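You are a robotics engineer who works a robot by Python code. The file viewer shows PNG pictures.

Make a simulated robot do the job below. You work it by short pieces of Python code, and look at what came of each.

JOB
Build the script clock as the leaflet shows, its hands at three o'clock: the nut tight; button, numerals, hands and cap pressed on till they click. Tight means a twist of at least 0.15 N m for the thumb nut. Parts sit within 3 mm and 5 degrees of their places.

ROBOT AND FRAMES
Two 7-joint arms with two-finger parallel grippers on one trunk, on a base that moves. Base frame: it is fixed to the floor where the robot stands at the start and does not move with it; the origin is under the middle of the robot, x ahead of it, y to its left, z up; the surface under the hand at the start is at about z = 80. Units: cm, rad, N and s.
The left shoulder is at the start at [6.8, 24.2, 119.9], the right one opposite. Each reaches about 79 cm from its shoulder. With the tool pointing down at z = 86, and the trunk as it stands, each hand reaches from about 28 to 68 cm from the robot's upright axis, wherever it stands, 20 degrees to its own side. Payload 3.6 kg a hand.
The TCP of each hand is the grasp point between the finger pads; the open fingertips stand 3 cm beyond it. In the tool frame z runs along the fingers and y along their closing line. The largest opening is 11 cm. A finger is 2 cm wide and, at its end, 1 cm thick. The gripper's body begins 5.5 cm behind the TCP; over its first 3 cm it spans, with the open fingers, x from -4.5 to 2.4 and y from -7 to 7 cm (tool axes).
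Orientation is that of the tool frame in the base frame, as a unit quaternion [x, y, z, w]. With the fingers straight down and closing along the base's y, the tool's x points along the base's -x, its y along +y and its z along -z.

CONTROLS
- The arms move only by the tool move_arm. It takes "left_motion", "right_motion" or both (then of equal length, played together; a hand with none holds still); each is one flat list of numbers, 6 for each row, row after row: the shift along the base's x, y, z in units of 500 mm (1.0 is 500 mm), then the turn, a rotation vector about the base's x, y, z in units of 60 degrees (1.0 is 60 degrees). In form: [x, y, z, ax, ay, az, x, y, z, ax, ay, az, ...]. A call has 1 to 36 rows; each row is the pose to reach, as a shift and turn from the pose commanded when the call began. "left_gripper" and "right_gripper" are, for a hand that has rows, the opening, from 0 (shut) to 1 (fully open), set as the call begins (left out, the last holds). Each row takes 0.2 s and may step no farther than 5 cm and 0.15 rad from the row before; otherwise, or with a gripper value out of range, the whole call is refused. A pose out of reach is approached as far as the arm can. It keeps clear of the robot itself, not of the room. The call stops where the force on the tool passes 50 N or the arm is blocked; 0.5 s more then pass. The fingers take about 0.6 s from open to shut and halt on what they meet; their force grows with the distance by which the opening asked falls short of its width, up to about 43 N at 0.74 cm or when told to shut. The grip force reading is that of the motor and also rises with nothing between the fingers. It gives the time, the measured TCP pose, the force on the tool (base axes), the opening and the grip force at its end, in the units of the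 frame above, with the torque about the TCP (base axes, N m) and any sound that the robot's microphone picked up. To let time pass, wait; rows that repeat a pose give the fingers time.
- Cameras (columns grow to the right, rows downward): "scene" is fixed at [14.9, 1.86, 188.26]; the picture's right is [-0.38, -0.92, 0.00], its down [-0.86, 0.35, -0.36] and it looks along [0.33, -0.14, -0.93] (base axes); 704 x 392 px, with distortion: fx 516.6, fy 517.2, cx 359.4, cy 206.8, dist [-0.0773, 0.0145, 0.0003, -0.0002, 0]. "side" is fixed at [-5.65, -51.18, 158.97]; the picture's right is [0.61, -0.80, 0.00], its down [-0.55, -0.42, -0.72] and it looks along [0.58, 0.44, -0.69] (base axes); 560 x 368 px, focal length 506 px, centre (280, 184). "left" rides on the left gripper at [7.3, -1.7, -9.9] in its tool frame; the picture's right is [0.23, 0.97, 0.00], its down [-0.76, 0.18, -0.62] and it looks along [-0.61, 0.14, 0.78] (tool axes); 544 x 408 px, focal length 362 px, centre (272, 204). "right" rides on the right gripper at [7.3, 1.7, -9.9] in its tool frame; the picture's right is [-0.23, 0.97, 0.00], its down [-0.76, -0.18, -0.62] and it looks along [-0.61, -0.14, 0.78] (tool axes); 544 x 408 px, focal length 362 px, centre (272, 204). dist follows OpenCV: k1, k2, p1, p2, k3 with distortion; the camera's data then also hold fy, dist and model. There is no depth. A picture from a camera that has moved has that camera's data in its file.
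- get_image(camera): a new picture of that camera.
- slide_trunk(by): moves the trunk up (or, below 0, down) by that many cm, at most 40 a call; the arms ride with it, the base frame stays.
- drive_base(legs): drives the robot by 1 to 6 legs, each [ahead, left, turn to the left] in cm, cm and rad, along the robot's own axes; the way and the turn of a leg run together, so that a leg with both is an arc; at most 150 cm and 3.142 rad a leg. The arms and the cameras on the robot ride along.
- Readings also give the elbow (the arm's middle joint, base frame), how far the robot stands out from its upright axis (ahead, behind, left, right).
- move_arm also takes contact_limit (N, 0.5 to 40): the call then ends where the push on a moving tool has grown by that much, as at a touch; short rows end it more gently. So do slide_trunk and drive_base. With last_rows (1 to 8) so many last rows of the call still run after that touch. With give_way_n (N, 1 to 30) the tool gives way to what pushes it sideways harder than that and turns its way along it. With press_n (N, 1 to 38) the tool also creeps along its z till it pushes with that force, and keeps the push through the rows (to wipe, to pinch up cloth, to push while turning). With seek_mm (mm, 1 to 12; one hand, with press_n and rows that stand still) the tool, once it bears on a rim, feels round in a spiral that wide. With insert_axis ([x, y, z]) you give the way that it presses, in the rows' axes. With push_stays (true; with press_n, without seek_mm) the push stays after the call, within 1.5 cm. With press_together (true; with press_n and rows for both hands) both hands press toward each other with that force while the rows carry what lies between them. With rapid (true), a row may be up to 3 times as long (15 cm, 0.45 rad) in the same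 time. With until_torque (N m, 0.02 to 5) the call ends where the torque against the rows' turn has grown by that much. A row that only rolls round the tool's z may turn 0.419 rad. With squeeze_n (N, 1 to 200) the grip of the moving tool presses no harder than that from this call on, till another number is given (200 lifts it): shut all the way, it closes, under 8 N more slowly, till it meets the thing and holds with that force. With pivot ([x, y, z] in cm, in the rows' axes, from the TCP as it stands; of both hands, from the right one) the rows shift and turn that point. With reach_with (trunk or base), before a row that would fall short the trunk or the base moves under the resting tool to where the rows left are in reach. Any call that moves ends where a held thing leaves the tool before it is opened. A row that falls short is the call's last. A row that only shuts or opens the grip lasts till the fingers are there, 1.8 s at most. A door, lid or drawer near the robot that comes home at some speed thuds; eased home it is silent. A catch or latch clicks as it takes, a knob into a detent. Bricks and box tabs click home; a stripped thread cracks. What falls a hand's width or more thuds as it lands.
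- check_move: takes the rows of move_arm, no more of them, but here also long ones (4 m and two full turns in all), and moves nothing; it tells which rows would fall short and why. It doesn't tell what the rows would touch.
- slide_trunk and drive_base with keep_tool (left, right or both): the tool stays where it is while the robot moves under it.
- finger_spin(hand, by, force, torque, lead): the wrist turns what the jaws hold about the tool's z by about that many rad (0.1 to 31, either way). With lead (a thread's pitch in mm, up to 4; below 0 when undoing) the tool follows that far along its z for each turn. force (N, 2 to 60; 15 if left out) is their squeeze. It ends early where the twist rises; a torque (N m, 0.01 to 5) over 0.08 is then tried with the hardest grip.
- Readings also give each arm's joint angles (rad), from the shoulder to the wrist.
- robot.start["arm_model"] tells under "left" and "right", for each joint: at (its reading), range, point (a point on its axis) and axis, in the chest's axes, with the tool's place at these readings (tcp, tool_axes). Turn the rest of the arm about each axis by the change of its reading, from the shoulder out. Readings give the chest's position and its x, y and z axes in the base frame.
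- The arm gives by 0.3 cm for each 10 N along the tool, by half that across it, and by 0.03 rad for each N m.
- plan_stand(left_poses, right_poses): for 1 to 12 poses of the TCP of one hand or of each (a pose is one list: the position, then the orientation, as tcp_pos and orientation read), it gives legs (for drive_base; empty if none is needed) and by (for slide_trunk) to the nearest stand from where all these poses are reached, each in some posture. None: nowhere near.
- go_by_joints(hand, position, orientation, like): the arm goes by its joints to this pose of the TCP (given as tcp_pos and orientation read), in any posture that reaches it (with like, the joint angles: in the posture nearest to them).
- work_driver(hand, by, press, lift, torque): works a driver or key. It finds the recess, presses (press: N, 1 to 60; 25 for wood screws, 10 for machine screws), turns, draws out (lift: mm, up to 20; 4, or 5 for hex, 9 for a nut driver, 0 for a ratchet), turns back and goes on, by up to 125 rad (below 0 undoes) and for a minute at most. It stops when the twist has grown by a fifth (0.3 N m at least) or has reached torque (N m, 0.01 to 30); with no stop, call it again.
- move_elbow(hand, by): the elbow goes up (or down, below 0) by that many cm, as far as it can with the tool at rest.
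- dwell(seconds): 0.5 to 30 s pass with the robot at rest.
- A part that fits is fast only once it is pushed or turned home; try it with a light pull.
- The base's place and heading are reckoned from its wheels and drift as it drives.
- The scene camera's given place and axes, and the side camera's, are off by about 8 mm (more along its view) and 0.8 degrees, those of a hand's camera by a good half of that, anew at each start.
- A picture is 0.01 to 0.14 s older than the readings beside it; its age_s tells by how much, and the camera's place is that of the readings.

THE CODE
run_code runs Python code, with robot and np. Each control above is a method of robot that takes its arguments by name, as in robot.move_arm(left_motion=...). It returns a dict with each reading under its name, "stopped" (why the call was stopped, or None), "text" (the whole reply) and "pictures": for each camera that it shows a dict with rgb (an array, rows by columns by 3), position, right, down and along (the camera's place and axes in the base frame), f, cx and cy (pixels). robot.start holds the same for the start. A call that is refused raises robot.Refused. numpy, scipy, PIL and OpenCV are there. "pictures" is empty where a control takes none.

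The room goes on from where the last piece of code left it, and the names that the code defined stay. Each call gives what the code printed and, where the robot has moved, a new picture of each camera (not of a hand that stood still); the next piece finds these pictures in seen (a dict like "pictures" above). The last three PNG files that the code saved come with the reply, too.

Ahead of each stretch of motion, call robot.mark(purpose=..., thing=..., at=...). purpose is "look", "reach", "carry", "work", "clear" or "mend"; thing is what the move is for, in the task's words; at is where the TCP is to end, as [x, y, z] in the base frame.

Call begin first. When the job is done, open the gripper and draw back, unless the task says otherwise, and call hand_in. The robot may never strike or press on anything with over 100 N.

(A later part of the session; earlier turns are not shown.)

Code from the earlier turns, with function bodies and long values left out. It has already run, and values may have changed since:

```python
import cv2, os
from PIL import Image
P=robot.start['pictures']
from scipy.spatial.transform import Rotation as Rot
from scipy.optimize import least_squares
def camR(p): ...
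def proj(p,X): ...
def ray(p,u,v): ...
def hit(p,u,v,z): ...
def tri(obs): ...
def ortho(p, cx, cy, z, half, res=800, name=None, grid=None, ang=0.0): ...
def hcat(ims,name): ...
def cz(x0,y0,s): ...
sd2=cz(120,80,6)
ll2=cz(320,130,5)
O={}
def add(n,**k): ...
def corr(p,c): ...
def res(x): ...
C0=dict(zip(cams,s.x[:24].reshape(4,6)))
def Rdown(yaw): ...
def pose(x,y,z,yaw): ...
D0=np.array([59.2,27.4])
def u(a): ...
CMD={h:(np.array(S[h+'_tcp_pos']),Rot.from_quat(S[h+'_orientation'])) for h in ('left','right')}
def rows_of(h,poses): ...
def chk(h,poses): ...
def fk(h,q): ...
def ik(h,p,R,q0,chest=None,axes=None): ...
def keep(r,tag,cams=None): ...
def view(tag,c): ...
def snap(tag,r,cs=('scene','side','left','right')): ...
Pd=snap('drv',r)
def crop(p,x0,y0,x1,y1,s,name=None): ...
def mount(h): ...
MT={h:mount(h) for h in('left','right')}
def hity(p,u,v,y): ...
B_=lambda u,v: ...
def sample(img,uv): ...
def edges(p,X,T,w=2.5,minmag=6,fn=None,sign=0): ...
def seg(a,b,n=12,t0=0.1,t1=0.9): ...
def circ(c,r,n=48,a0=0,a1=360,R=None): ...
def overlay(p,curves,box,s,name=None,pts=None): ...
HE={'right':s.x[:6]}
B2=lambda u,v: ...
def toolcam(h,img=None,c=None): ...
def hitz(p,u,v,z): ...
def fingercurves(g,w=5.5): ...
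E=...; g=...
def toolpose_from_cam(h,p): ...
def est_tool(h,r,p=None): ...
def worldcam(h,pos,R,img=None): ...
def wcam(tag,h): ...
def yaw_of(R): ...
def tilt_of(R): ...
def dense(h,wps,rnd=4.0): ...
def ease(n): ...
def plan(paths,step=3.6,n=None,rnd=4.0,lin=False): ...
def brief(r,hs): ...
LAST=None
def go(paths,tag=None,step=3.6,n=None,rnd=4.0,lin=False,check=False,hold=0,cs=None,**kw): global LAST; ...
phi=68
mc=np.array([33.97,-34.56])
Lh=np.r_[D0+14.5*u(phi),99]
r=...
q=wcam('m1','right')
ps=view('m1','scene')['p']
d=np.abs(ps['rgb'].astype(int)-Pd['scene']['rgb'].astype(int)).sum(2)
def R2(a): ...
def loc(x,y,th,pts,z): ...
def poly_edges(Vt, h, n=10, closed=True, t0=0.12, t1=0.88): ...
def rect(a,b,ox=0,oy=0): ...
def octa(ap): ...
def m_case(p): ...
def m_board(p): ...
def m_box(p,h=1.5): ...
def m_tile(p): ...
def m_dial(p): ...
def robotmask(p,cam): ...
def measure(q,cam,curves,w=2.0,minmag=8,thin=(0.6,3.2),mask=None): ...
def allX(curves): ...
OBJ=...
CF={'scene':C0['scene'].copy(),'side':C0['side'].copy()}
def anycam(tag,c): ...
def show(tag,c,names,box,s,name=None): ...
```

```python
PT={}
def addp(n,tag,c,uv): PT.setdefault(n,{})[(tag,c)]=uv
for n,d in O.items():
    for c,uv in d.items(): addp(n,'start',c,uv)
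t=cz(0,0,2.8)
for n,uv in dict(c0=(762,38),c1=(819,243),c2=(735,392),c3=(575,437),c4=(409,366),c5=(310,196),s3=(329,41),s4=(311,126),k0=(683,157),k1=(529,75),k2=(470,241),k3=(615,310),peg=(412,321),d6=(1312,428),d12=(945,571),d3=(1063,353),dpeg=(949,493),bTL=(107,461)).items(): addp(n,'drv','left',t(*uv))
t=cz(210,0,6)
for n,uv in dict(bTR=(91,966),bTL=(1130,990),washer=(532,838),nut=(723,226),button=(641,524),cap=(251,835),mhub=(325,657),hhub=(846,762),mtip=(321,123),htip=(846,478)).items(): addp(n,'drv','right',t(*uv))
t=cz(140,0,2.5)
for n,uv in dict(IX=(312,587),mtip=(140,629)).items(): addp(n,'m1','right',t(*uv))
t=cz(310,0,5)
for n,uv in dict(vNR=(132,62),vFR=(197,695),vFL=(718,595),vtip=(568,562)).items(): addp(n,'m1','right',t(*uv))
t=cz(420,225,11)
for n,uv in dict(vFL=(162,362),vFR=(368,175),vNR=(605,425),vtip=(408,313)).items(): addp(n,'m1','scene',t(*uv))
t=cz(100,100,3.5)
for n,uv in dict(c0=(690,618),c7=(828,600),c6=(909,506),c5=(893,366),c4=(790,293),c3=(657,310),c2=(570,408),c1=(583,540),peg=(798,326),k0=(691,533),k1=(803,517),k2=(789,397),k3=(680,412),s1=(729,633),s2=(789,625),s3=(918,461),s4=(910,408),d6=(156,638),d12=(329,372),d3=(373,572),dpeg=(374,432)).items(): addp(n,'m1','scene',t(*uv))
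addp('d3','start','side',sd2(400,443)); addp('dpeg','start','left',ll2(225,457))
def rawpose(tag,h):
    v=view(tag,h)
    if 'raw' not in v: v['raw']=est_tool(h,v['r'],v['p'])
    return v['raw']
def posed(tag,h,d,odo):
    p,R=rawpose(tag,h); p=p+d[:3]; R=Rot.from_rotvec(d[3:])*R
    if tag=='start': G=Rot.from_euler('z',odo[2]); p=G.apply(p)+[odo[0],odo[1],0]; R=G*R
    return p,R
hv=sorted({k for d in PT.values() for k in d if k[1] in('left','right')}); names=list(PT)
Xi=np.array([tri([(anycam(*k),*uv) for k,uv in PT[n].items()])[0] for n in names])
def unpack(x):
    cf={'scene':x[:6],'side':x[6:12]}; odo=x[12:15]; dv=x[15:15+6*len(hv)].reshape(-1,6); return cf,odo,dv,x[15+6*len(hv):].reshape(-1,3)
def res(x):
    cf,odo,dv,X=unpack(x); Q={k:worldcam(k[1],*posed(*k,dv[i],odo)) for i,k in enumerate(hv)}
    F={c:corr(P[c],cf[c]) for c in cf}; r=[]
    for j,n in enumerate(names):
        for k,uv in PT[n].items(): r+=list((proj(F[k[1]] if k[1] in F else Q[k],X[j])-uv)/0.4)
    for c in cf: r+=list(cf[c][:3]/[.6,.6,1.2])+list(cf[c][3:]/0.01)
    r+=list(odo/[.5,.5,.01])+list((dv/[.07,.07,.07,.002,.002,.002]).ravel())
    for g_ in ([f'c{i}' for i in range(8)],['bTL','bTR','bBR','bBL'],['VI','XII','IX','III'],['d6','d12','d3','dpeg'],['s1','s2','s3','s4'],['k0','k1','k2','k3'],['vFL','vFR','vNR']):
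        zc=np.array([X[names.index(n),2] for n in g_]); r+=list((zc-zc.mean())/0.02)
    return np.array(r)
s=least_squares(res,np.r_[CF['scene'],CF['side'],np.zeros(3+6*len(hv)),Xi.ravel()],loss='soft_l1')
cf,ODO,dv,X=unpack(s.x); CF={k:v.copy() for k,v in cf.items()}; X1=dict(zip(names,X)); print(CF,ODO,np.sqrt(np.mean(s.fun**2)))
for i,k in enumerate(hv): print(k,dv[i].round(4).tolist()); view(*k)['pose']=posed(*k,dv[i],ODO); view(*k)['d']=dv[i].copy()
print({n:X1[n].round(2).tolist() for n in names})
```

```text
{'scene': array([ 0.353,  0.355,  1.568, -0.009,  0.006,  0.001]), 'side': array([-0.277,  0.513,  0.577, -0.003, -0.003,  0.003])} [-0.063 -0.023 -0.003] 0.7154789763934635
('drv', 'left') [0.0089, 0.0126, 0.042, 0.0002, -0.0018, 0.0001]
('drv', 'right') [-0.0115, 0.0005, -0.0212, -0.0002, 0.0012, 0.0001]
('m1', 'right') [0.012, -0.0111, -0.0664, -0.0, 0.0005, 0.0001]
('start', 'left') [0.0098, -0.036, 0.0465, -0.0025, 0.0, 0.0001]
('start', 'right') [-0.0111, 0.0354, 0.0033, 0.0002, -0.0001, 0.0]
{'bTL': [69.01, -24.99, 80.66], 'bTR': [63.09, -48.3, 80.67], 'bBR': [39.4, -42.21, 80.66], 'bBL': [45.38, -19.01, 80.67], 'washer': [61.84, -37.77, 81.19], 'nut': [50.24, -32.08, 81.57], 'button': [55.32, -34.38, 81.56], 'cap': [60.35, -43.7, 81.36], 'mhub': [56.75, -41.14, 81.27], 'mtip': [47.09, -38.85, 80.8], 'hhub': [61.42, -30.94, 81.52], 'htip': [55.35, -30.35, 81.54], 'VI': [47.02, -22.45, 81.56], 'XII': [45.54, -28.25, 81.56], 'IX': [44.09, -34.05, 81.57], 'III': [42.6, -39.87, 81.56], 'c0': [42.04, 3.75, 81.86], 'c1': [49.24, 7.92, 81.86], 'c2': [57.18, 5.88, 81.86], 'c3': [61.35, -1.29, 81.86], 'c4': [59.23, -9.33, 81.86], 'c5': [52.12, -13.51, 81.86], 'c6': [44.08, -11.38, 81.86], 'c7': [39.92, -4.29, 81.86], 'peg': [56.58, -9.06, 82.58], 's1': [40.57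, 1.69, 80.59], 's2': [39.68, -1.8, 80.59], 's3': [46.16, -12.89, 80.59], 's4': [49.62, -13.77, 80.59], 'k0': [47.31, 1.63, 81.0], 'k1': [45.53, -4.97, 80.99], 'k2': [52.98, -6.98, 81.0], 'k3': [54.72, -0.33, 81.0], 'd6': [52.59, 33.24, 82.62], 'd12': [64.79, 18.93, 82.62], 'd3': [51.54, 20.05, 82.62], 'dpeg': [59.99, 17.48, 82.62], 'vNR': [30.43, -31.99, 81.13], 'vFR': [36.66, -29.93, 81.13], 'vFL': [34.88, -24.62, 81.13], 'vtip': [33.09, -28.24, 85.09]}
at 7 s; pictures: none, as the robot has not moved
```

```python
# finger-fit information on the hand-eye (kept as a prior)
def f_he(x):
    c={'right':x[:6],'left':x[6:12]}; cv=fingercurves(x[12:]); r=[]
    for h,k,uv,n,ok in E: r.append((((proj(toolcam(h,c=c[h]),cv[k][0])-uv)*n).sum(1))[ok]/(0.6 if k[0]=='near' else 0.3))
    return np.concatenate(r+[x[:3]/[.4,.4,.8],x[3:6]/0.006,x[6:9]/[.4,.4,.8],x[9:12]/0.006,[x[13]/0.02]])
HE0=np.r_[HE['right'],HE['left']]; sh=least_squares(f_he,np.r_[HE0,g],max_nfev=1)
HEcov=np.linalg.inv(sh.jac.T@sh.jac)[:12,:12]*9; HEL=np.linalg.cholesky(np.linalg.inv(HEcov)).T
def camfrom(tag,c,d,odo,he,cf):
    if c in cf: return corr(view(tag,c)['p'],cf[c])
    q=corr(MT[c],he[c]); pos,R=posed(tag,c,d,odo); M=R.as_matrix(); o=dict(q); o['position']=pos+M@q['position']
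    for k in('right','down','along'): o[k]=M@q[k]
    o['rgb']=view(tag,c)['p']['rgb']; return o
PRI={}   # name -> (mean, sigma)
def ba(obs,ws=(3,2,1.5),free_he=True,free_cf=True,fixed=(),extra=None,verbose=True,sig=0.35):
    global ODO
    hv=[k for k in obs if k[1] in('left','right')]; on=[n for n in dict.fromkeys(n for v in obs.values() for n in v) if n not in fixed]
    for k in hv: view(*k).setdefault('d',np.zeros(6))
    for k in obs:
        if 'mask' not in view(*k): view(*k)['mask']=robotmask(view(*k)['p'],k[1])
    x0=np.concatenate([CF['scene'],CF['side'],ODO,HE['right'],HE['left']]+[view(*k)['d'] for k in hv]+[OBJ[n][1] for n in on]); x=x0.copy()
    free=np.ones(len(x),bool)
    if not free_cf: free[:15]=False
    if not free_he: free[15:27]=False
    def un(x):
        i=27+6*len(hv); ob={n:OBJ[n][1] for n in fixed}
        for n in on: m=len(OBJ[n][1]); ob[n]=x[i:i+m]; i+=m
        return {'scene':x[:6],'side':x[6:12]},x[12:15],{'right':x[15:21],'left':x[21:27]},dict(zip(hv,x[27:27+6*len(hv)].reshape(-1,6))),ob
    for w in ws:
        cf,odo,he,dv,ob=un(x); Ms={}
        for k,ns in obs.items():
            q=camfrom(*k,dv.get(k),odo,he,cf)
            for n in ns: Ms[k,n]=measure(q,k[1],OBJ[n][0](ob[n]),w*(1 if k[1] in he else 0.7),mask=view(*k)['mask'],**(OBJ[n][2] if len(OBJ[n])>2 else {}))
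        def f(y,split=False):
            z=x.copy(); z[free]=y; cf,odo,he,dv,ob=un(z); XX={n:allX(OBJ[n][0](ob[n])) for n in ob}; r=[]
            for k,ns in obs.items():
                q=camfrom(*k,dv.get(k),odo,he,cf)
                for n in ns:
                    uv,nn,ok=Ms[k,n]; r.append(((proj(q,XX[n][ok])-uv[ok])*nn[ok]).sum(1)/sig)
            if split: return r
            r=np.concatenate(r); r=np.sign(r)*np.sqrt(np.log1p(r*r))   # Cauchy
            pr=[cf[c]/[.6,.6,1.2,.01,.01,.01] for c in cf]+[odo/[.5,.5,.01],HEL@(z[15:27]-HE0)]+[d/[.07,.07,.07,.0015,.0015,.0015] for d in dv.values()]
            pr+=[(ob[n]-PRI[n][0])/PRI[n][1] if n in PRI else (ob[n]-OBJ[n][1])/3 for n in on]
            if extra: pr.append(np.array(extra(ob),float))
            return np.concatenate([r]+pr)
        s=least_squares(f,x[free],x_scale='jac',max_nfev=25); x[free]=s.x
    cf,odo,he,dv,ob=un(x); CF.update({k:v.copy() for k,v in cf.items()}); ODO=odo.copy(); HE.update({k:v.copy() for k,v in he.items()})
    for k in hv: view(*k)['d']=dv[k].copy(); view(*k)['pose']=posed(*k,dv[k],ODO)
    sd=np.zeros(len(x)); sd[free]=np.sqrt(np.diag(np.linalg.pinv(s.jac.T@s.jac))); sob=un(sd)[4]
    for n in on: OBJ[n][1]=ob[n].copy()
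    if verbose:
        for n in on: print(n,ob[n],'+-',sob[n][:4])
        print(' | '.join(f"{k[0]}/{k[1][:2]}/{n}:{len(r_)},{np.median(np.abs(r_))*sig:.2f}" for (k,n),r_ in zip([(k,n) for k,ns in obs.items() for n in ns],f(x[free],True)) if len(r_)))
        for k in hv: print(k,dv[k][:3].round(2),np.degrees(dv[k][3:]).round(2),end='; ')
        if free_he: print('\nHE change',(x[15:27]-HE0).round(4).tolist())
cc=np.mean([X1[f'c{i}'] for i in range(8)],0)
OBJ['case'][1]=np.array([cc[0],cc[1],-14.4,81.86,10.0,7.5])
bb=np.mean([X1[n] for n in('bTL','bTR','bBR','bBL')],0); OBJ['board'][1]=np.array([bb[0],bb[1],-14.4,80.66,12.2,12.0])
dd=(X1['d6']+X1['d12'])/2; OBJ['dial'][1]=np.array([dd[0],dd[1],-49.6,82.62,12.5,9.4,1.15,8.7,-31.5,0.75,1.1])
mm=(X1['vNR']+X1['vFL'])/2; OBJ['mov'][1]=np.array([mm[0],mm[1],18.4,81.2,3.28,2.8])
for n in('VI','XII','IX','III'): OBJ[n][1][:4]=[*X1[n][:2],-14.4,81.56]
tiles=['VI','XII','IX','III']
OBS={('start','left'):['case','dial','board','VI','XII'],('start','right'):['board']+tiles,('start','side'):['case','board','dial']+tiles,('start','scene'):['board']+tiles,
     ('drv','left'):['case','dial','board'],('drv','right'):['board','case'],('m1','right'):['board','mov','IX','XII','III'],('m1','scene'):['case','dial','mov'],('m1','left'):['dial']}
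import time; t0=time.time()
ex=lambda ob:[(ob[n][3]-ob['XII'][3])/0.01 for n in('VI','IX','III')]
ba(OBS,extra=ex); print(time.time()-t0,CF)
hcat([show('m1','right',OBJ,(140,0,490,300),2.5),show('drv','right',OBJ,(200,0,544,300),2.5)],'a.png')
show('m1','scene',OBJ,(100,100,520,310),3.5,'b.png'); show('drv','left',OBJ,(0,0,544,260),2.8,'c.png')
```

```text
case [ 50.519  -2.839 -14.345  81.927   9.973   7.455] +- [0.06  0.043 0.109 0.065]
dial [ 58.462  25.988 -49.494  82.764  12.508   9.359   1.165   8.697 -32.006   0.266   1.186] +- [0.087 0.057 0.086 0.077]
board [ 54.161 -33.655 -14.391  80.818  12.214  11.973] +- [0.063 0.055 0.073 0.072]
VI [ 46.97  -22.497 -14.438  81.545   1.369   1.484] +- [2.047 0.531 0.474 0.065]
XII [ 45.589 -28.321 -14.061  81.55    1.266   1.871] +- [0.055 0.049 0.311 0.065]
IX [ 44.094 -34.166 -14.419  81.55    1.262   1.7  ] +- [0.055 0.053 0.326 0.065]
III [ 42.606 -39.964 -14.62   81.551   1.265   1.301] +- [0.056 0.057 0.404 0.065]
mov [ 32.773 -28.337  18.493  81.391   3.151   2.81 ] +- [0.055 0.051 0.195 0.101]
start/le/case:159,0.10 | start/le/dial:91,0.10 | start/le/board:1,0.02 | start/le/VI:24,0.09 | start/le/XII:24,0.10 | start/ri/board:60,0.09 | start/ri/VI:24,0.08 | start/ri/XII:24,0.05 | start/ri/IX:24,0.06 | start/ri/III:36,0.07 | start/si/case:146,0.08 | start/si/board:42,0.05 | start/si/dial:119,0.15 | start/si/VI:24,0.06 | start/si/XII:24,0.06 | start/si/IX:24,0.06 | start/si/III:24,0.08 | start/sc/board:72,0.09 | start/sc/VI:36,0.19 | start/sc/XII:36,0.26 | start/sc/IX:24,0.06 | start/sc/III:24,0.07 | drv/le/case:104,0.08 | drv/le/dial:118,0.10 | drv/le/board:4,0.05 | drv/ri/board:62,0.08 | drv/ri/case:10,0.02 | m1/ri/board:18,0.08 | m1/ri/mov:20,0.07 | m1/ri/IX:36,0.05 | m1/ri/XII:33,0.09 | m1/ri/III:26,0.05 | m1/sc/case:89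,0.07 | m1/sc/dial:171,0.09 | m1/sc/mov:33,0.10 | m1/le/dial:2,0.10
('start', 'left') [-0.03 -0.07  0.03] [-0.06  0.    0.01]; ('start', 'right') [ 0.03  0.06 -0.  ] [ 0.09  0.02 -0.05]; ('drv', 'left') [ 0.03 -0.03 -0.  ] [-0.03  0.04  0.05]; ('drv', 'right') [-0.03 -0.02 -0.03] [-0.02  0.02 -0.  ]; ('m1', 'right') [ 0.01 -0.01  0.01] [ 0.05 -0.03 -0.04]; ('m1', 'left') [0.01 0.07 0.01] [ 0.03 -0.   -0.01]; 
HE change [0.0106, 0.003, -0.0001, 0.0001, -0.0007, 0.0005, -0.0113, 0.0055, 0.0011, 0.0004, 0.0007, -0.0005]
35.462753772735596 {'scene': array([ 0.733,  0.831,  1.589, -0.005,  0.003, -0.001]), 'side': array([-0.398,  0.606,  0.52 , -0.003, -0.002,  0.001])}
at 7 s; pictures: a.png, b.png, c.png
```

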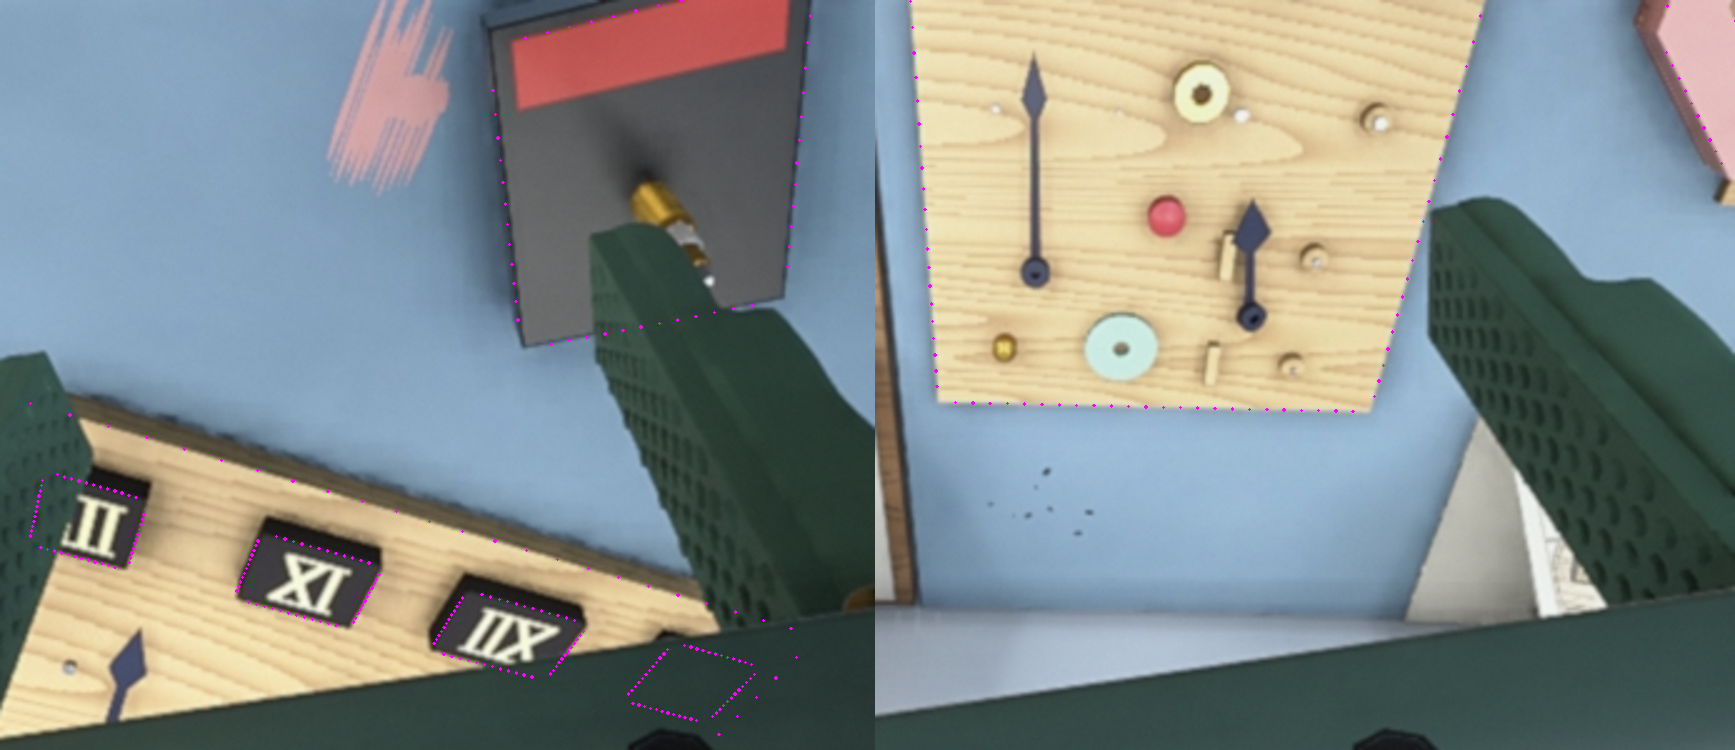

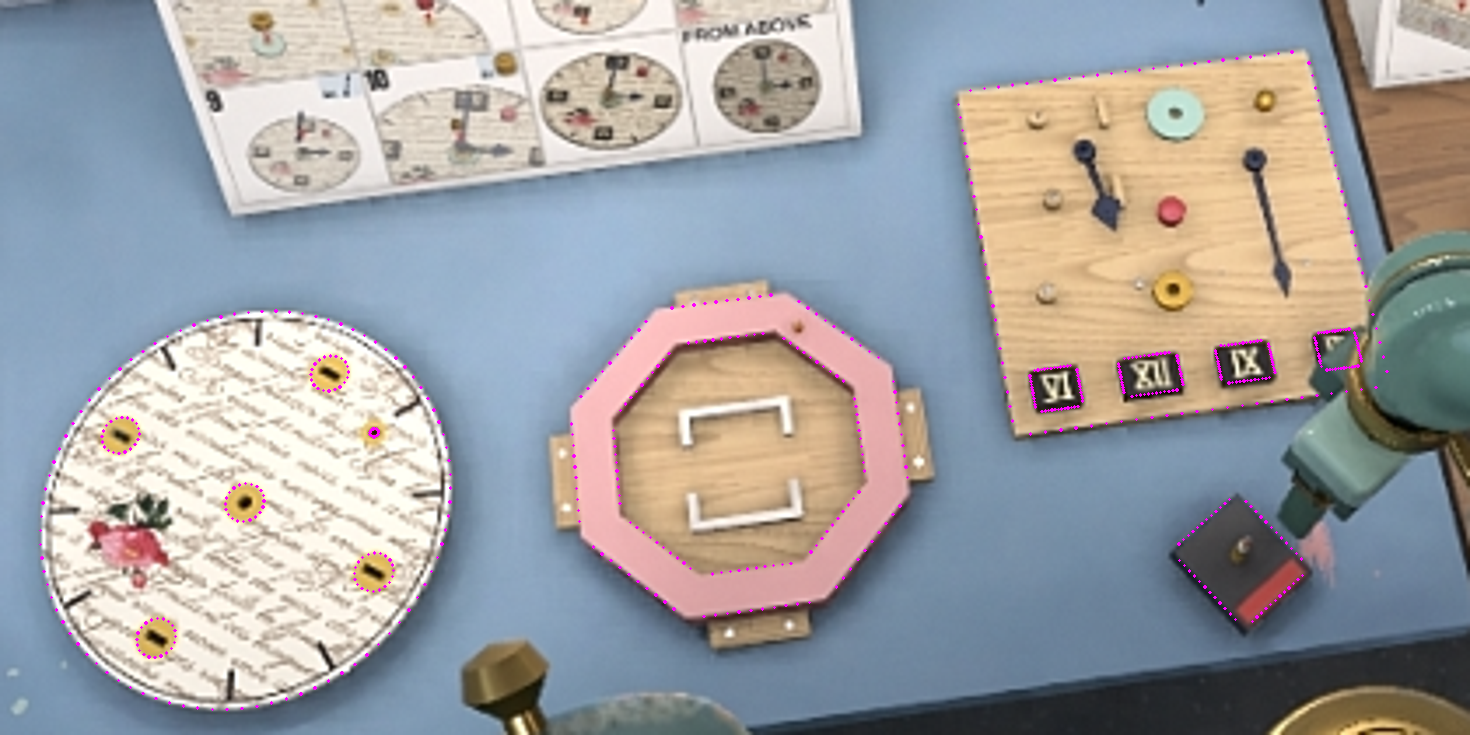

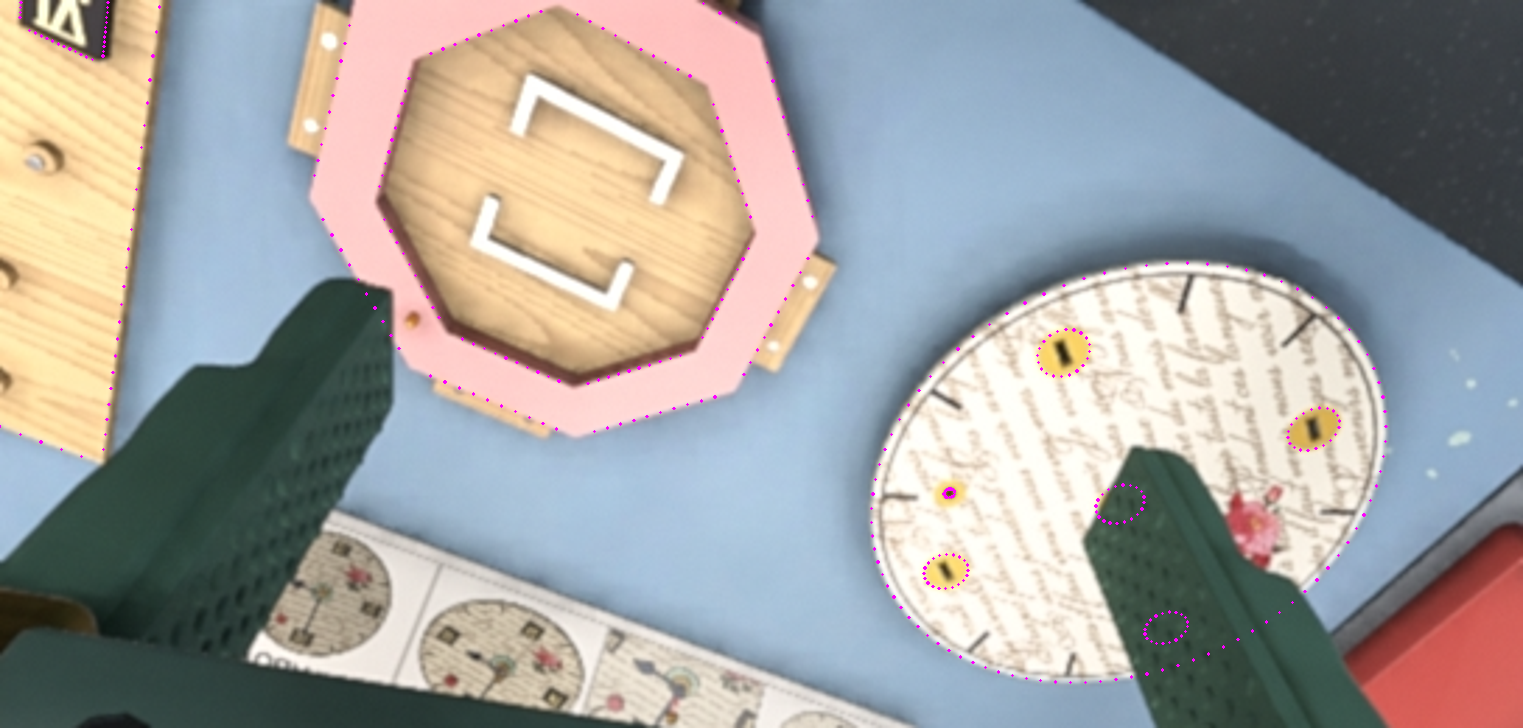

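```python
mv=OBJ['mov'][1]; mv[:2]-=0.13*u(mv[2]); mv[4]=3.28; mv[3]=81.38
mc=mv[:2].copy(); print(mc)
robot.mark(purpose='reach',thing='movement',at=[*map(float,mc),83.35])
r=go({'right':[((*mc,89.8),Rdown(18.5)),((*mc,83.35),Rdown(18.5))]},'m2',check=True,rnd=2.2,step=2.2)
show('m2','right',['mov'],(100,0,460,300),3,'a.png')
```

```text
[ 32.649 -28.378]
t=8.7 stopped=None
 right: pos [32.77, -28.27, 83.4] cmd [ 32.65 -28.38  83.35] yaw 18.8 tilt [ 0.1 -0.1] F [0.3, -0.1, 0.0] M [0.03, 0.03, 0.0] w 7.9 gf 0.0 q [1.143, 1.504, -1.752, 2.379, 1.323, -1.312, 1.065]
 right joints allow a turn about the tool's z of: [1.92, -4.014]
at 9 s; pictures: scene, right, side, a.png
```

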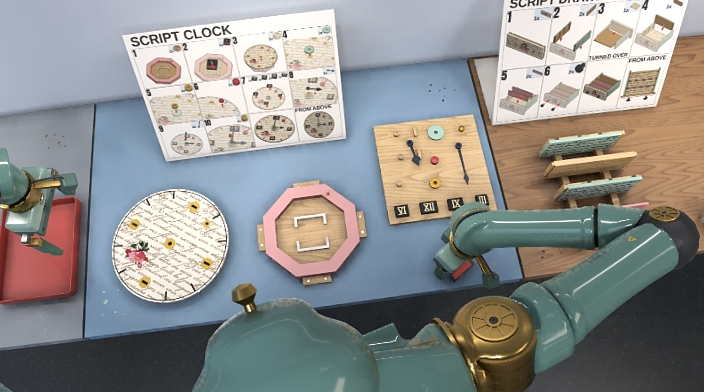

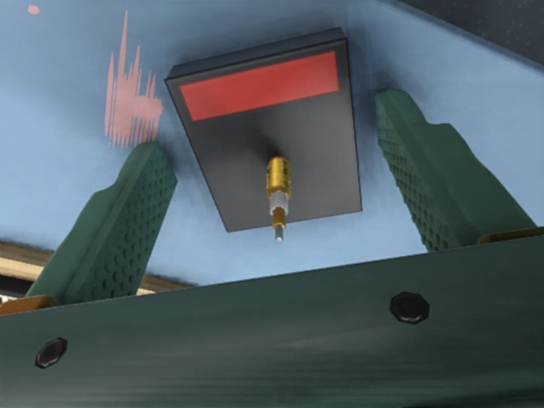

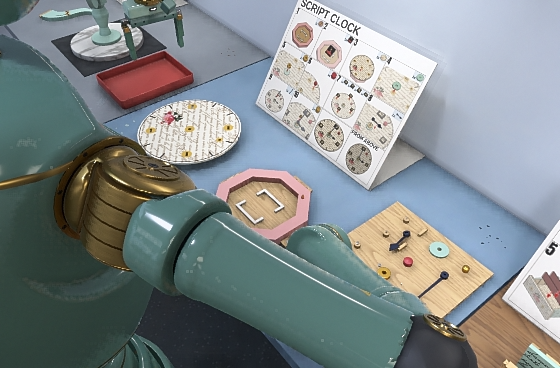

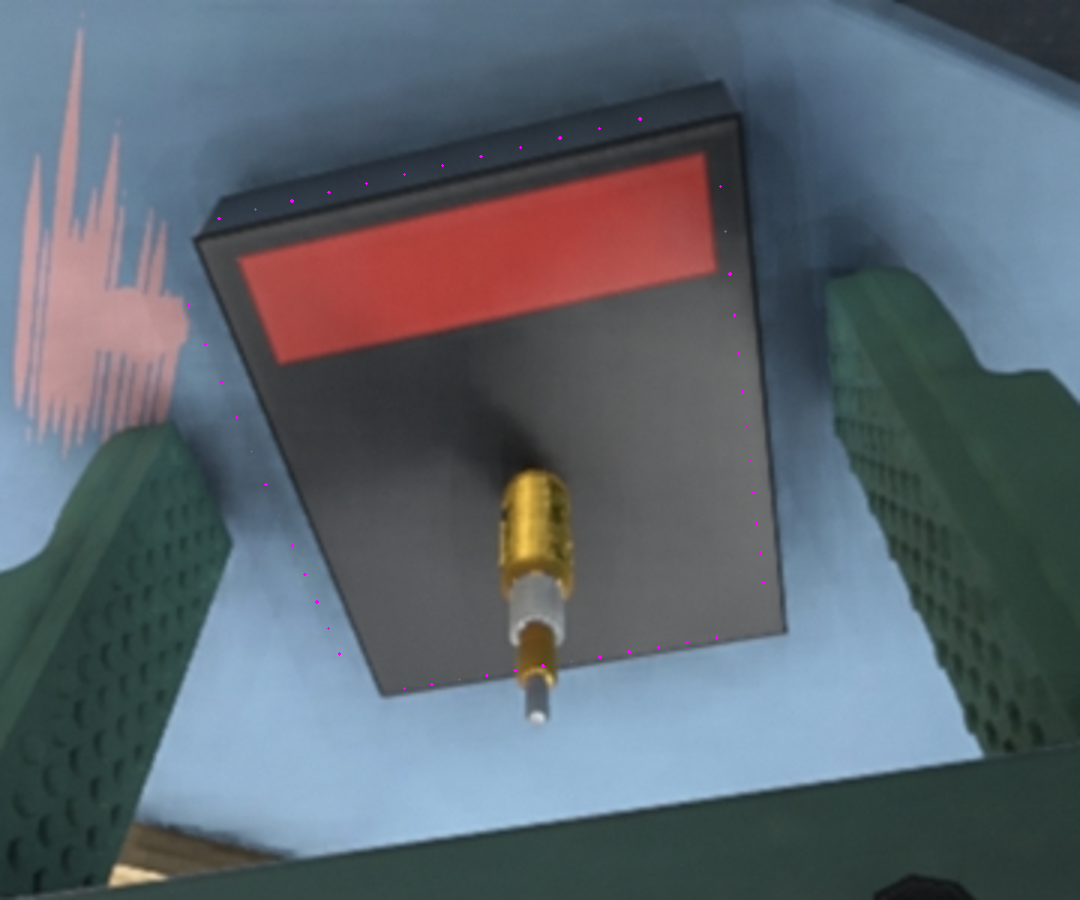

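```python
v=view('m2','right'); print(v['r']['right_tcp_pos'],toolpose_from_cam('right',v['p'])[0]); v1=view('m1','right'); print(v1['r']['right_tcp_pos'],toolpose_from_cam('right',v1['p'])[0])
t=cz(100,0,3); q2=wcam('m2','right'); q1=wcam('m1','right')
cor2=dict(vNR=t(194,239),vNL=t(741,113),vFL=t(787,632),vFR=t(383,697),vtip=t(538,717))
for n in('vNR','vFR','vFL','vtip'): print(n,tri([(q2,*cor2[n]),(q1,*PT[n]['m1','right'])]),tri([(q2,*cor2[n]),(anycam('m1','scene'),*PT[n]['m1','scene'])]))
tq=toolcam('right',v['p']['rgb'])
for z in (2.0,2.2,2.4):
    M=np.array([hit(tq,*cor2[n],z) for n in('vNR','vNL','vFL','vFR')]); print(z,M.mean(0),[np.linalg.norm(M[(i+1)%4]-M[i]).round(3) for i in range(4)])
```

```text
[32.77, -28.27, 83.4] [ 32.739 -28.404  83.394]
[33.92, -34.69, 90.51] [ 33.744 -34.59   90.499]
vNR (array([ 30.575, -31.882,  80.868]), [array([-1.1, -2.5]), array([0.5, 1.8])]) (array([ 30.271, -31.682,  81.945]), [array([-4.2,  0.8]), array([-0.5,  0.3])])
vFR (array([ 36.883, -29.76 ,  80.988]), [array([-1.6, -2.1]), array([1.2, 1.6])]) (array([ 36.528, -29.77 ,  81.566]), [array([-3.3,  1.2]), array([-0.5,  0.4])])
vFL (array([ 35.023, -24.419,  81.093]), [array([-2.1, -1.9]), array([1.6, 1.3])]) (array([ 34.678, -24.561,  81.685]), [array([-0.7,  0.6]), array([-0.1,  0.2])])
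vtip (array([ 33.313, -27.964,  84.856]), [array([-2.7, -3.1]), array([1.9, 2. ])]) (array([ 32.979, -28.093,  85.468]), [array([-6.2,  3.4]), array([-0.6,  0.7])])
2.0 [0.01  0.301 2.   ] [np.float64(5.531), np.float64(6.487), np.float64(5.498), np.float64(6.479)]
2.2 [-0.105  0.275  2.2  ] [np.float64(5.631), np.float64(6.605), np.float64(5.598), np.float64(6.597)]
2.4 [-0.219  0.25   2.4  ] [np.float64(5.732), np.float64(6.723), np.float64(5.698), np.float64(6.715)]
at 9 s; pictures: none, as the robot has not moved
```

```python
i1=ortho(q1,33,-33,80,4,600,None,1); i2=ortho(q2,33,-33,80,4,600,None,1); i3=ortho(anycam('m1','scene'),33,-33,80,4,600,None,1)
hcat([i1,i2,i3],'a.png')
```

```text
at 9 s; pictures: a.png
```

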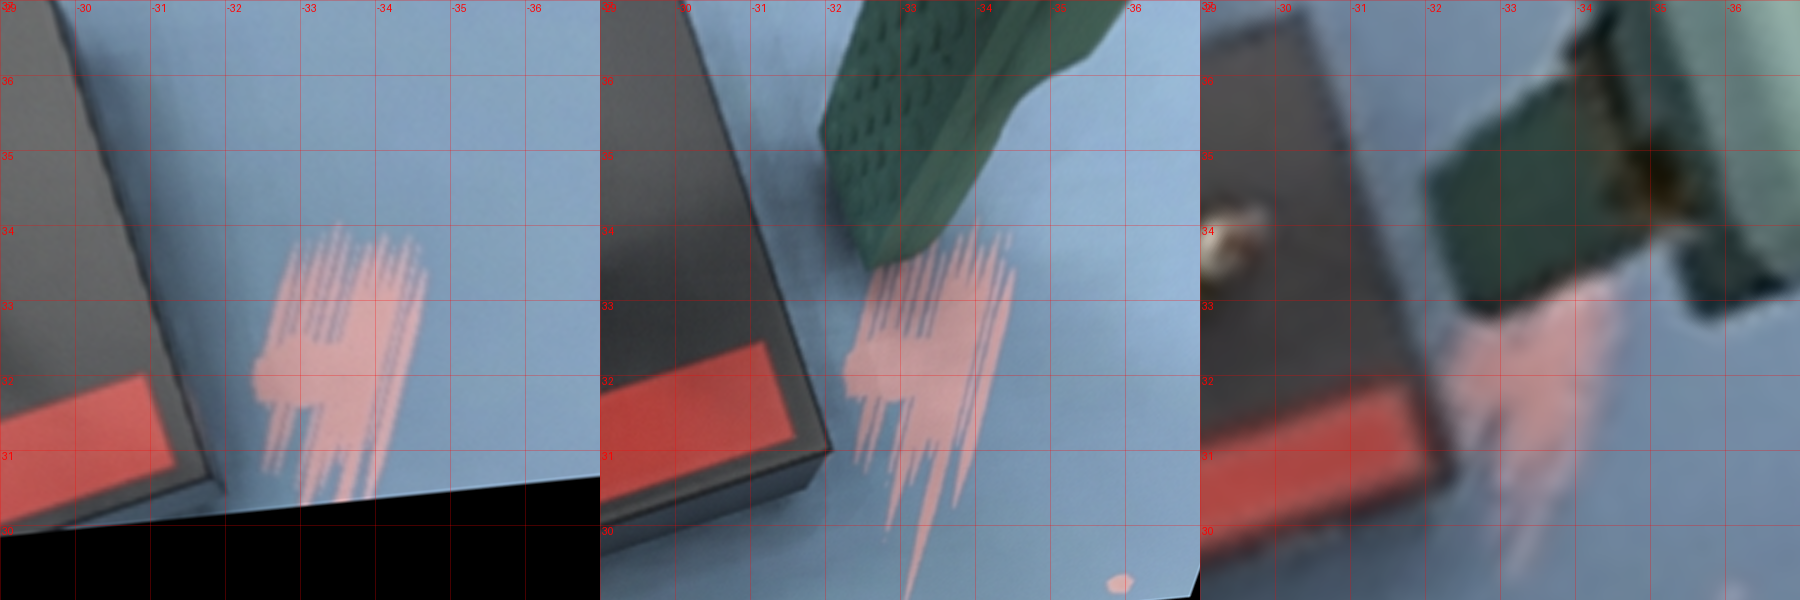

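```python
def reg(i1,i2,half,box,mode=cv2.MOTION_AFFINE,ch=lambda a:a[...,0]-a[...,2]):
    a=cv2.GaussianBlur(ch(np.array(i1).astype(np.float32)),(0,0),2); b=cv2.GaussianBlur(ch(np.array(i2).astype(np.float32)),(0,0),2)
    x0,y0,x1,y1=box; W=np.array([[1,0,x0-8],[0,1,y0-4]],np.float32)
    cc,W=cv2.findTransformECC(a[y0:y1,x0:x1],b,W,mode,(3,200,1e-6))
    c=np.array([(x1-x0)/2,(y1-y0)/2,1]); d=W@c-[x0+c[0],y0+c[1]]
    return cc,W[:,:2],-d[::-1]*2*half/a.shape[0]
print(reg(i1,i2,4,(245,275,440,480)))
```

```text
(0.9868950012106277, array([[0.99 , 0.007],
       [0.013, 0.971]], dtype=float32), array([0.042, 0.14 ]))
at 9 s; pictures: none, as the robot has not moved
```

```python
def grip(h,val,n=1,tag=None,**kw):
    global LAST
    r=robot.move_arm(**{h+'_motion':[0.]*6*n,h+'_gripper':val},**kw); LAST=r; brief(r,[h])
    if tag: snap(tag,r,['scene','side',h]); view(tag,h)['cmd']=CMD[h]
    return r
robot.mark(purpose='reach',thing='movement',at=[*map(float,mc),83.35])
r=grip('right',0.0,squeeze_n=30)
cs_=OBJ['case'][1]; TH=cs_[2]; tgt=cs_[:2]-0.5*u(TH)
if 5.0<r['right_grip_width']<5.9:
    robot.mark(purpose='carry',thing='movement',at=[*map(float,tgt),83.95])
    r=go({'right':[((*mc,90),Rdown(18.5)),((*tgt,90),Rdown(TH)),((*tgt,86.3),Rdown(TH))]},'m3',check=True,rnd=3)
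    show('m3','right',['case'],(0,0,544,320),2.8,'a.png')
```

```text
t=9.8 stopped=None
 right: pos [32.77, -28.28, 83.37] cmd [ 32.65 -28.38  83.35] yaw 18.3 tilt [ 0.  -0.1] F [0.0, -0.3, 1.0] M [0.01, -0.01, 0.01] w 5.51 gf 29.2 q [1.141, 1.504, -1.751, 2.377, 1.326, -1.312, 1.07]
 right joints allow a turn about the tool's z of: [1.92, -4.014]
t=13.7 stopped=None
 right: pos [49.98, -2.63, 86.3] cmd [50.03 -2.72 86.3 ] yaw -13.9 tilt [-0.2  0. ] F [-0.7, -0.1, -1.0] M [0.0, 0.01, 0.0] w 5.52 gf 29.5 q [1.433, 0.485, -1.705, 1.801, 1.768, -1.649, 2.101]
 right joints allow a turn about the tool's z of: [0.873, -5.236]
at 14 s; pictures: scene, right, side, a.png
```

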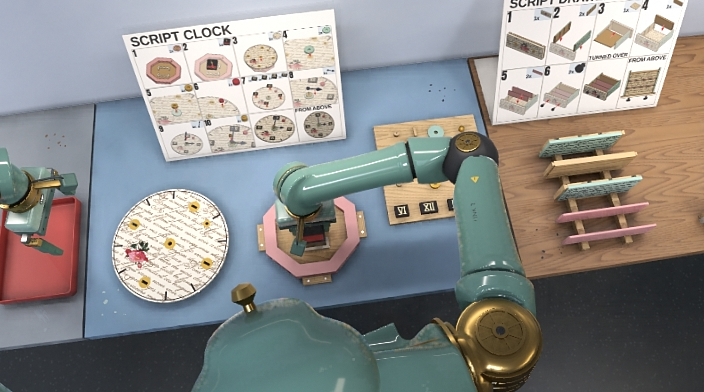

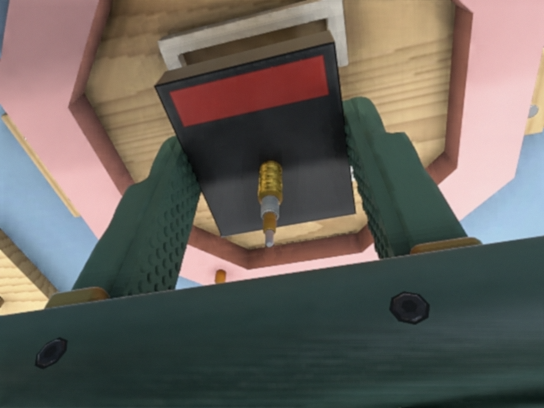

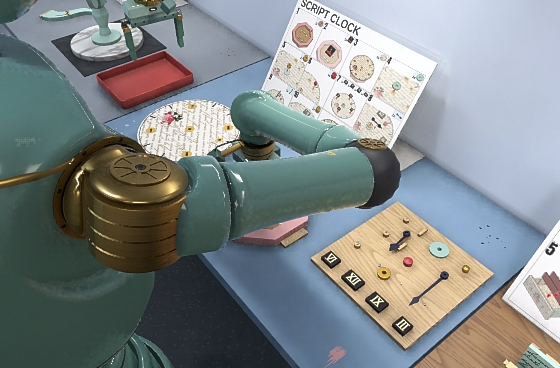

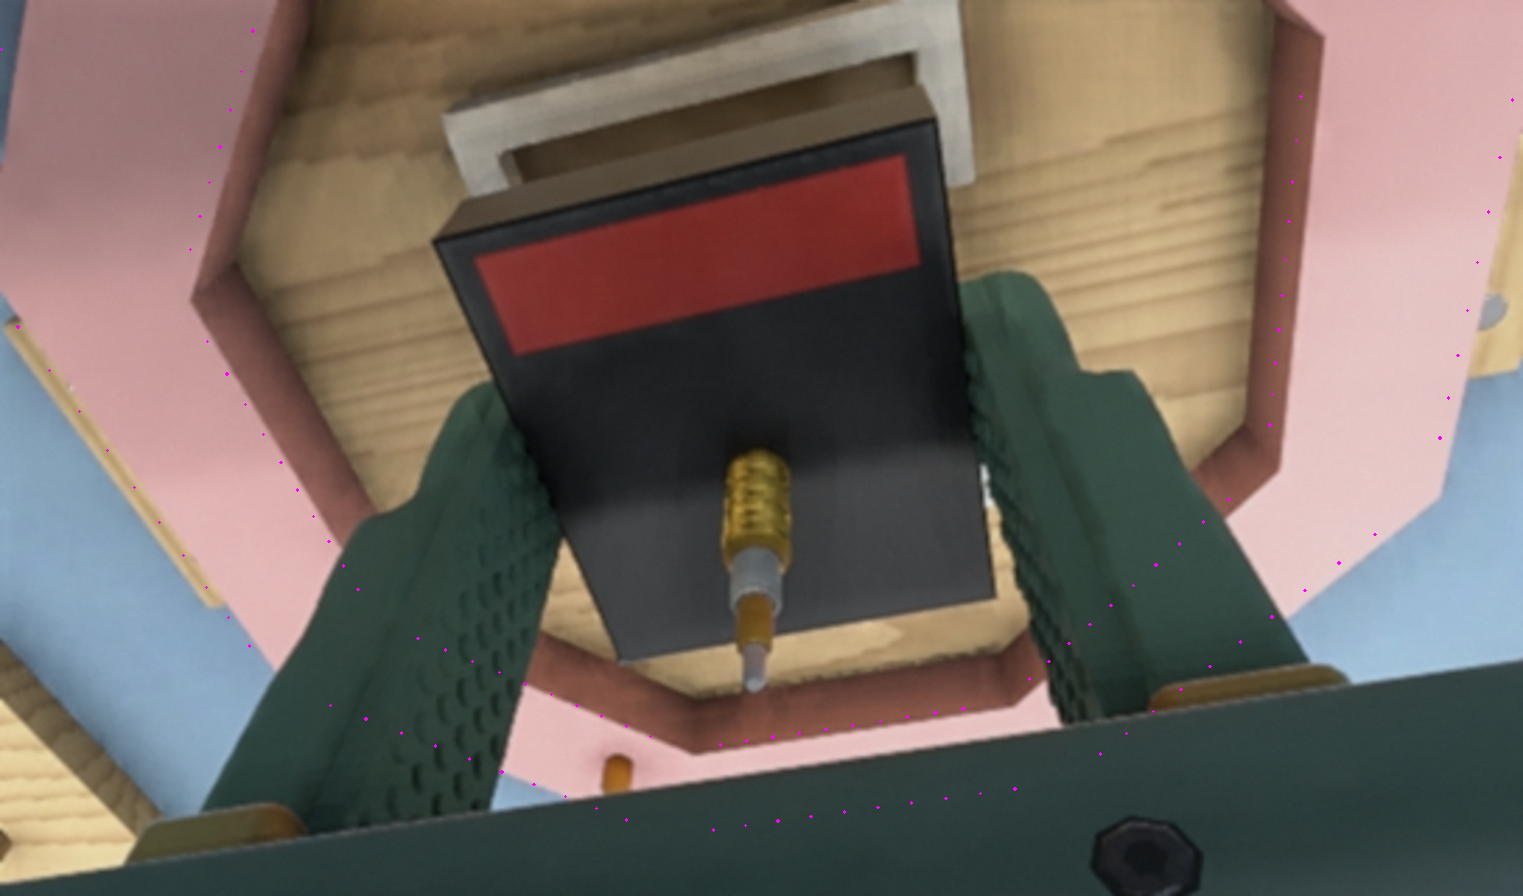

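```python
def fit(views,model,p0,free,ws=(6,3,2,1.5),prior=None,usemask=True,verbose=True,**kw):
    """views: list of (camera dict, camname)"""
    p=np.array(p0,float); free=list(free); masks=[robotmask(q,c) if usemask else None for q,c in views]
    for w in ws:
        Ms=[measure(q,c,model(p),w,mask=m,**kw) for (q,c),m in zip(views,masks)]
        def f(y,raw=False):
            z=p.copy(); z[free]=y; X=allX(model(z))
            r=np.concatenate([((proj(q,X[ok])-uv[ok])*n[ok]).sum(1) for (q,c),(uv,n,ok) in zip(views,Ms)])
            if raw: return r
            r=r/max(0.3,w/5); r=np.sign(r)*np.sqrt(np.log1p(r*r))
            return np.r_[r,((z-p0)/(prior if prior is not None else 5))[free]]
        s=least_squares(f,p[free],x_scale='jac'); p[free]=s.x
    r=f(s.x,True); sd=np.sqrt(np.diag(np.linalg.pinv(s.jac.T@s.jac)))
    if verbose: print(p,'sd',sd,'n',len(r),'med',np.median(np.abs(r)).round(2))
    return p
q=wcam('m3','right'); print(view('m3','right')['pose'][0],toolpose_from_cam('right',q if False else view('m3','right')['p'])[0],tilt_of(view('m3','right')['pose'][1]))
def m_case2(p):
    x,y,th,z,ao,ai=p
    return poly_edges(loc(x,y,th,octa(ao),z),1.9,24)+poly_edges(loc(x,y,th,octa(ai)[::-1],z),1.5,24)
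pc=fit([(q,'right')],m_case2,OBJ['case'][1]+[0,.25,0,0,0,0],[0,1,2,3])
pc2=fit([(q,'right')],m_case2,pc,[0,1,2,3,4],ws=(2,1.5))
t=cz(0,0,2.8)
bx=dict(NR=t(433,240),NL=t(937,118),FL=t(996,597),FR=t(621,662))
zt=view('m3','right')['pose'][0][2]-2.15
M=np.array([hit(q,*bx[n],zt) for n in bx]); print('box',M.mean(0),[np.linalg.norm(M[(i+1)%4]-M[i]).round(3) for i in range(4)],np.degrees(np.arctan2(*(M[2]+M[3]-M[0]-M[1])[1::-1])))
def tocase(X,pc): return (np.asarray(X)[...,:2]-pc[:2])@R2(pc[2])
print(tocase(M,pc))
for z in (81.0,81.1): print(z,[tocase(hit(q,*t(*uv),z),pc) for uv in [(500,150),(917,50),(444,117),(974,182)]])
overlay(q,[allX(m_case2(pc))],(0,0,544,320),2.8,'a.png')
```

```text
[50.038 -2.561 86.315] [50.096 -2.493 86.33 ] [-0.169  0.046]
[ 50.64   -2.69  -14.129  82.013   9.973   7.455] sd [0.003 0.002 0.062 0.003] n 156 med 0.13
[ 50.641  -2.689 -14.236  82.017   9.937   7.455] sd [0.003 0.002 0.052 0.003 0.003] n 150 med 0.09
box [50.186 -2.649 84.165] [np.float64(5.634), np.float64(6.597), np.float64(5.614), np.float64(6.62)] -13.665922153737439
[[-3.74  -2.914]
 [-3.769  2.72 ]
 [ 2.827  2.763]
 [ 2.88  -2.851]]
81.0 [array([-3.796, -2.808]), array([-3.759,  2.865]), array([-4.357, -3.376]), array([-1.944,  3.411])]
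81.1 [array([-3.817, -2.776]), array([-3.781,  2.857]), array([-4.375, -3.341]), array([-1.979,  3.399])]
at 14 s; pictures: a.png
```

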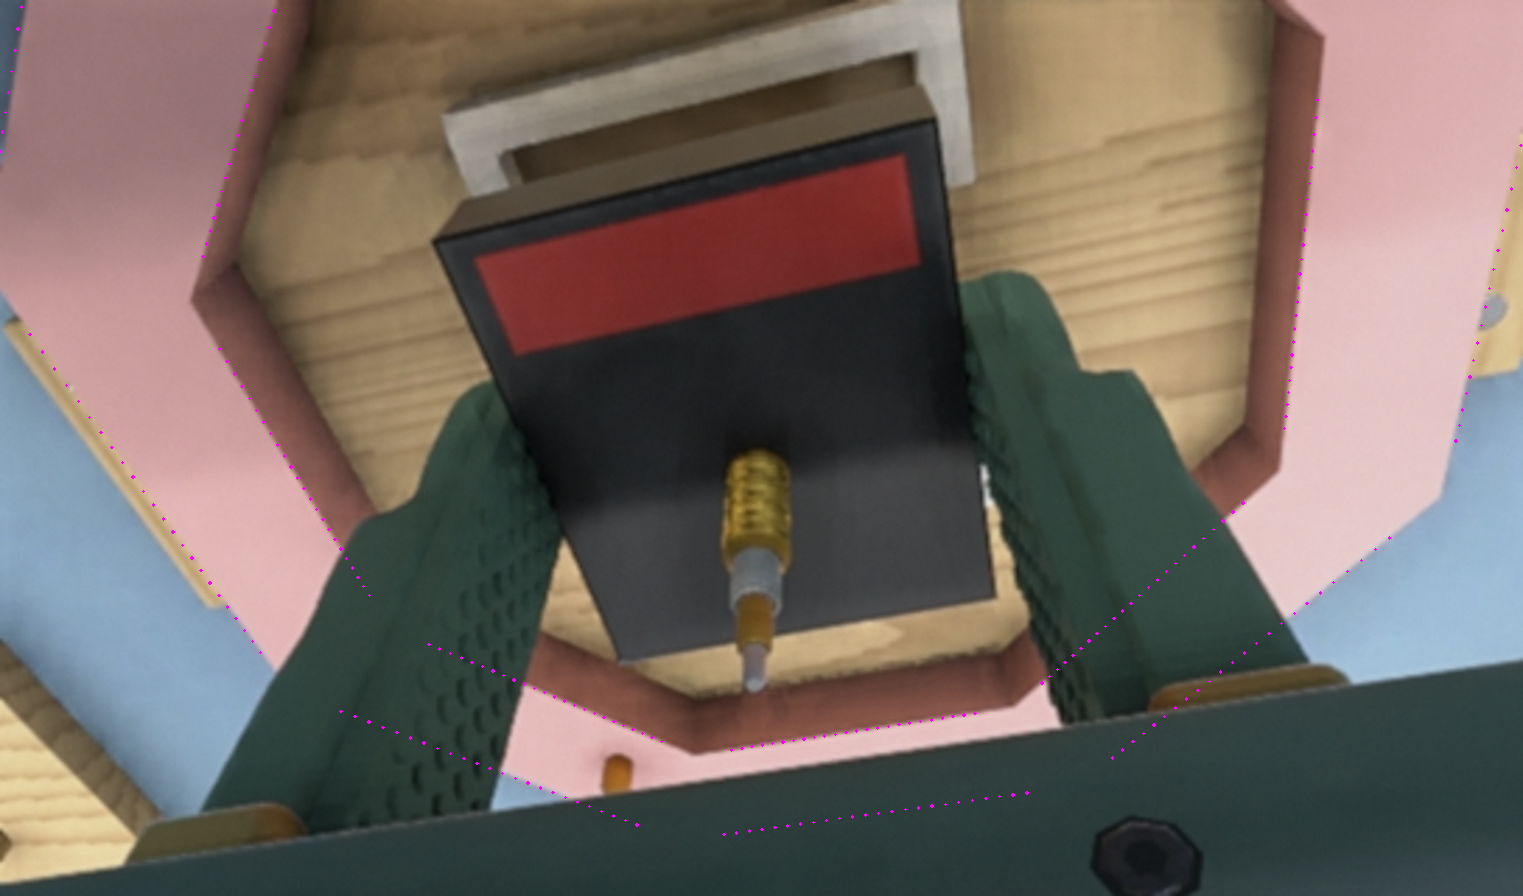

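```python
p0=CMD['right'][0]; d=R2(TH)@np.array([0.0,0.10]); Rn=Rdown(TH-0.6)
r=go({'right':[(p0+[d[0],d[1],-1.0],Rn),(p0+[d[0],d[1],-2.6],Rn)]},'m4',n=7,rnd=0.4,contact_limit=7)
```

```text
t=15.3 stopped=None
 right: pos [50.1, -2.55, 83.91] cmd [50.06 -2.62 83.7 ] yaw -15.1 tilt [-0.  -0.1] F [0.8, 0.8, 2.9] M [-0.06, -0.09, 0.05] w 5.52 gf 29.1 q [1.384, 0.469, -1.716, 1.758, 1.709, -1.613, 2.089]
 right joints allow a turn about the tool's z of: [0.873, -5.061]
at 15 s; pictures: scene, right, side
```

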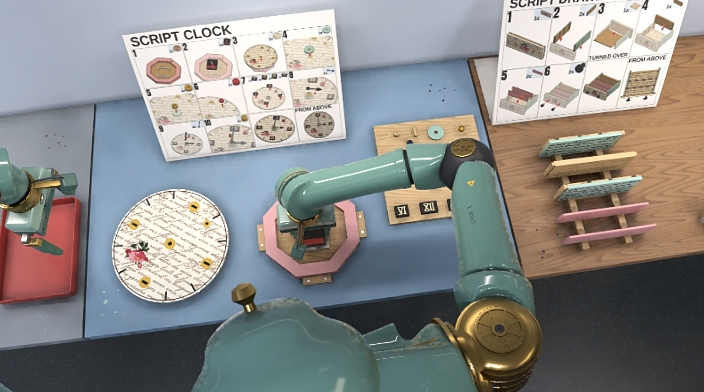

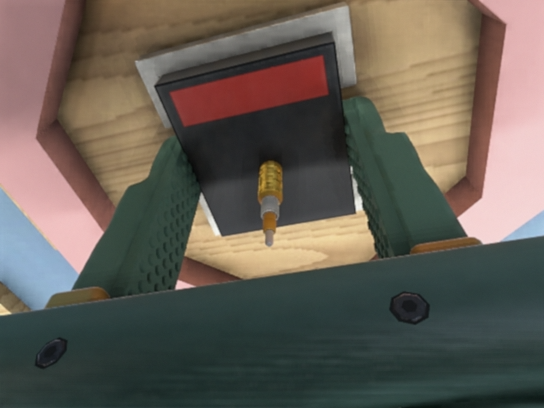

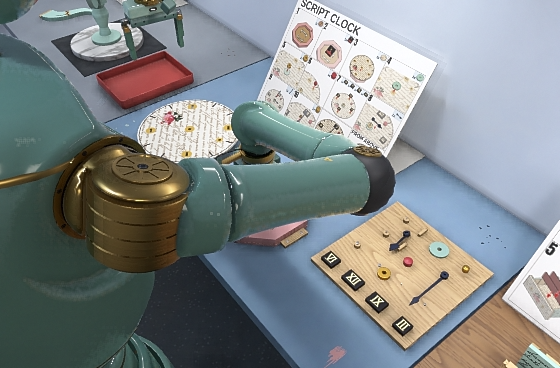

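```python
q=wcam('m4','right'); pz=view('m4','right')['pose'][0]; print(pz,tilt_of(view('m4','right')['pose'][1]))
pc4=fit([(q,'right')],m_case2,pc2,[0,1,2,3])
zt=pz[2]-2.13
M=np.array([hit(q,*bx[n],zt) for n in bx]); print('box top',zt,'below case top by',pc4[3]-zt); print(tocase(M,pc4))
overlay(q,[allX(m_case2(pc4))],(100,0,420,280),4.5,'a.png')
```

```text
[50.091 -2.615 83.958] [-0.049 -0.179]
[ 50.636  -2.805 -14.347  81.999   9.937   7.455] sd [0.003 0.002 0.049 0.002] n 80 med 0.08
box top 81.82778087151539 below case top by 0.17131896480896103
[[-3.74  -2.797]
 [-3.695  2.824]
 [ 2.896  2.776]
 [ 2.885 -2.836]]
at 15 s; pictures: a.png
```

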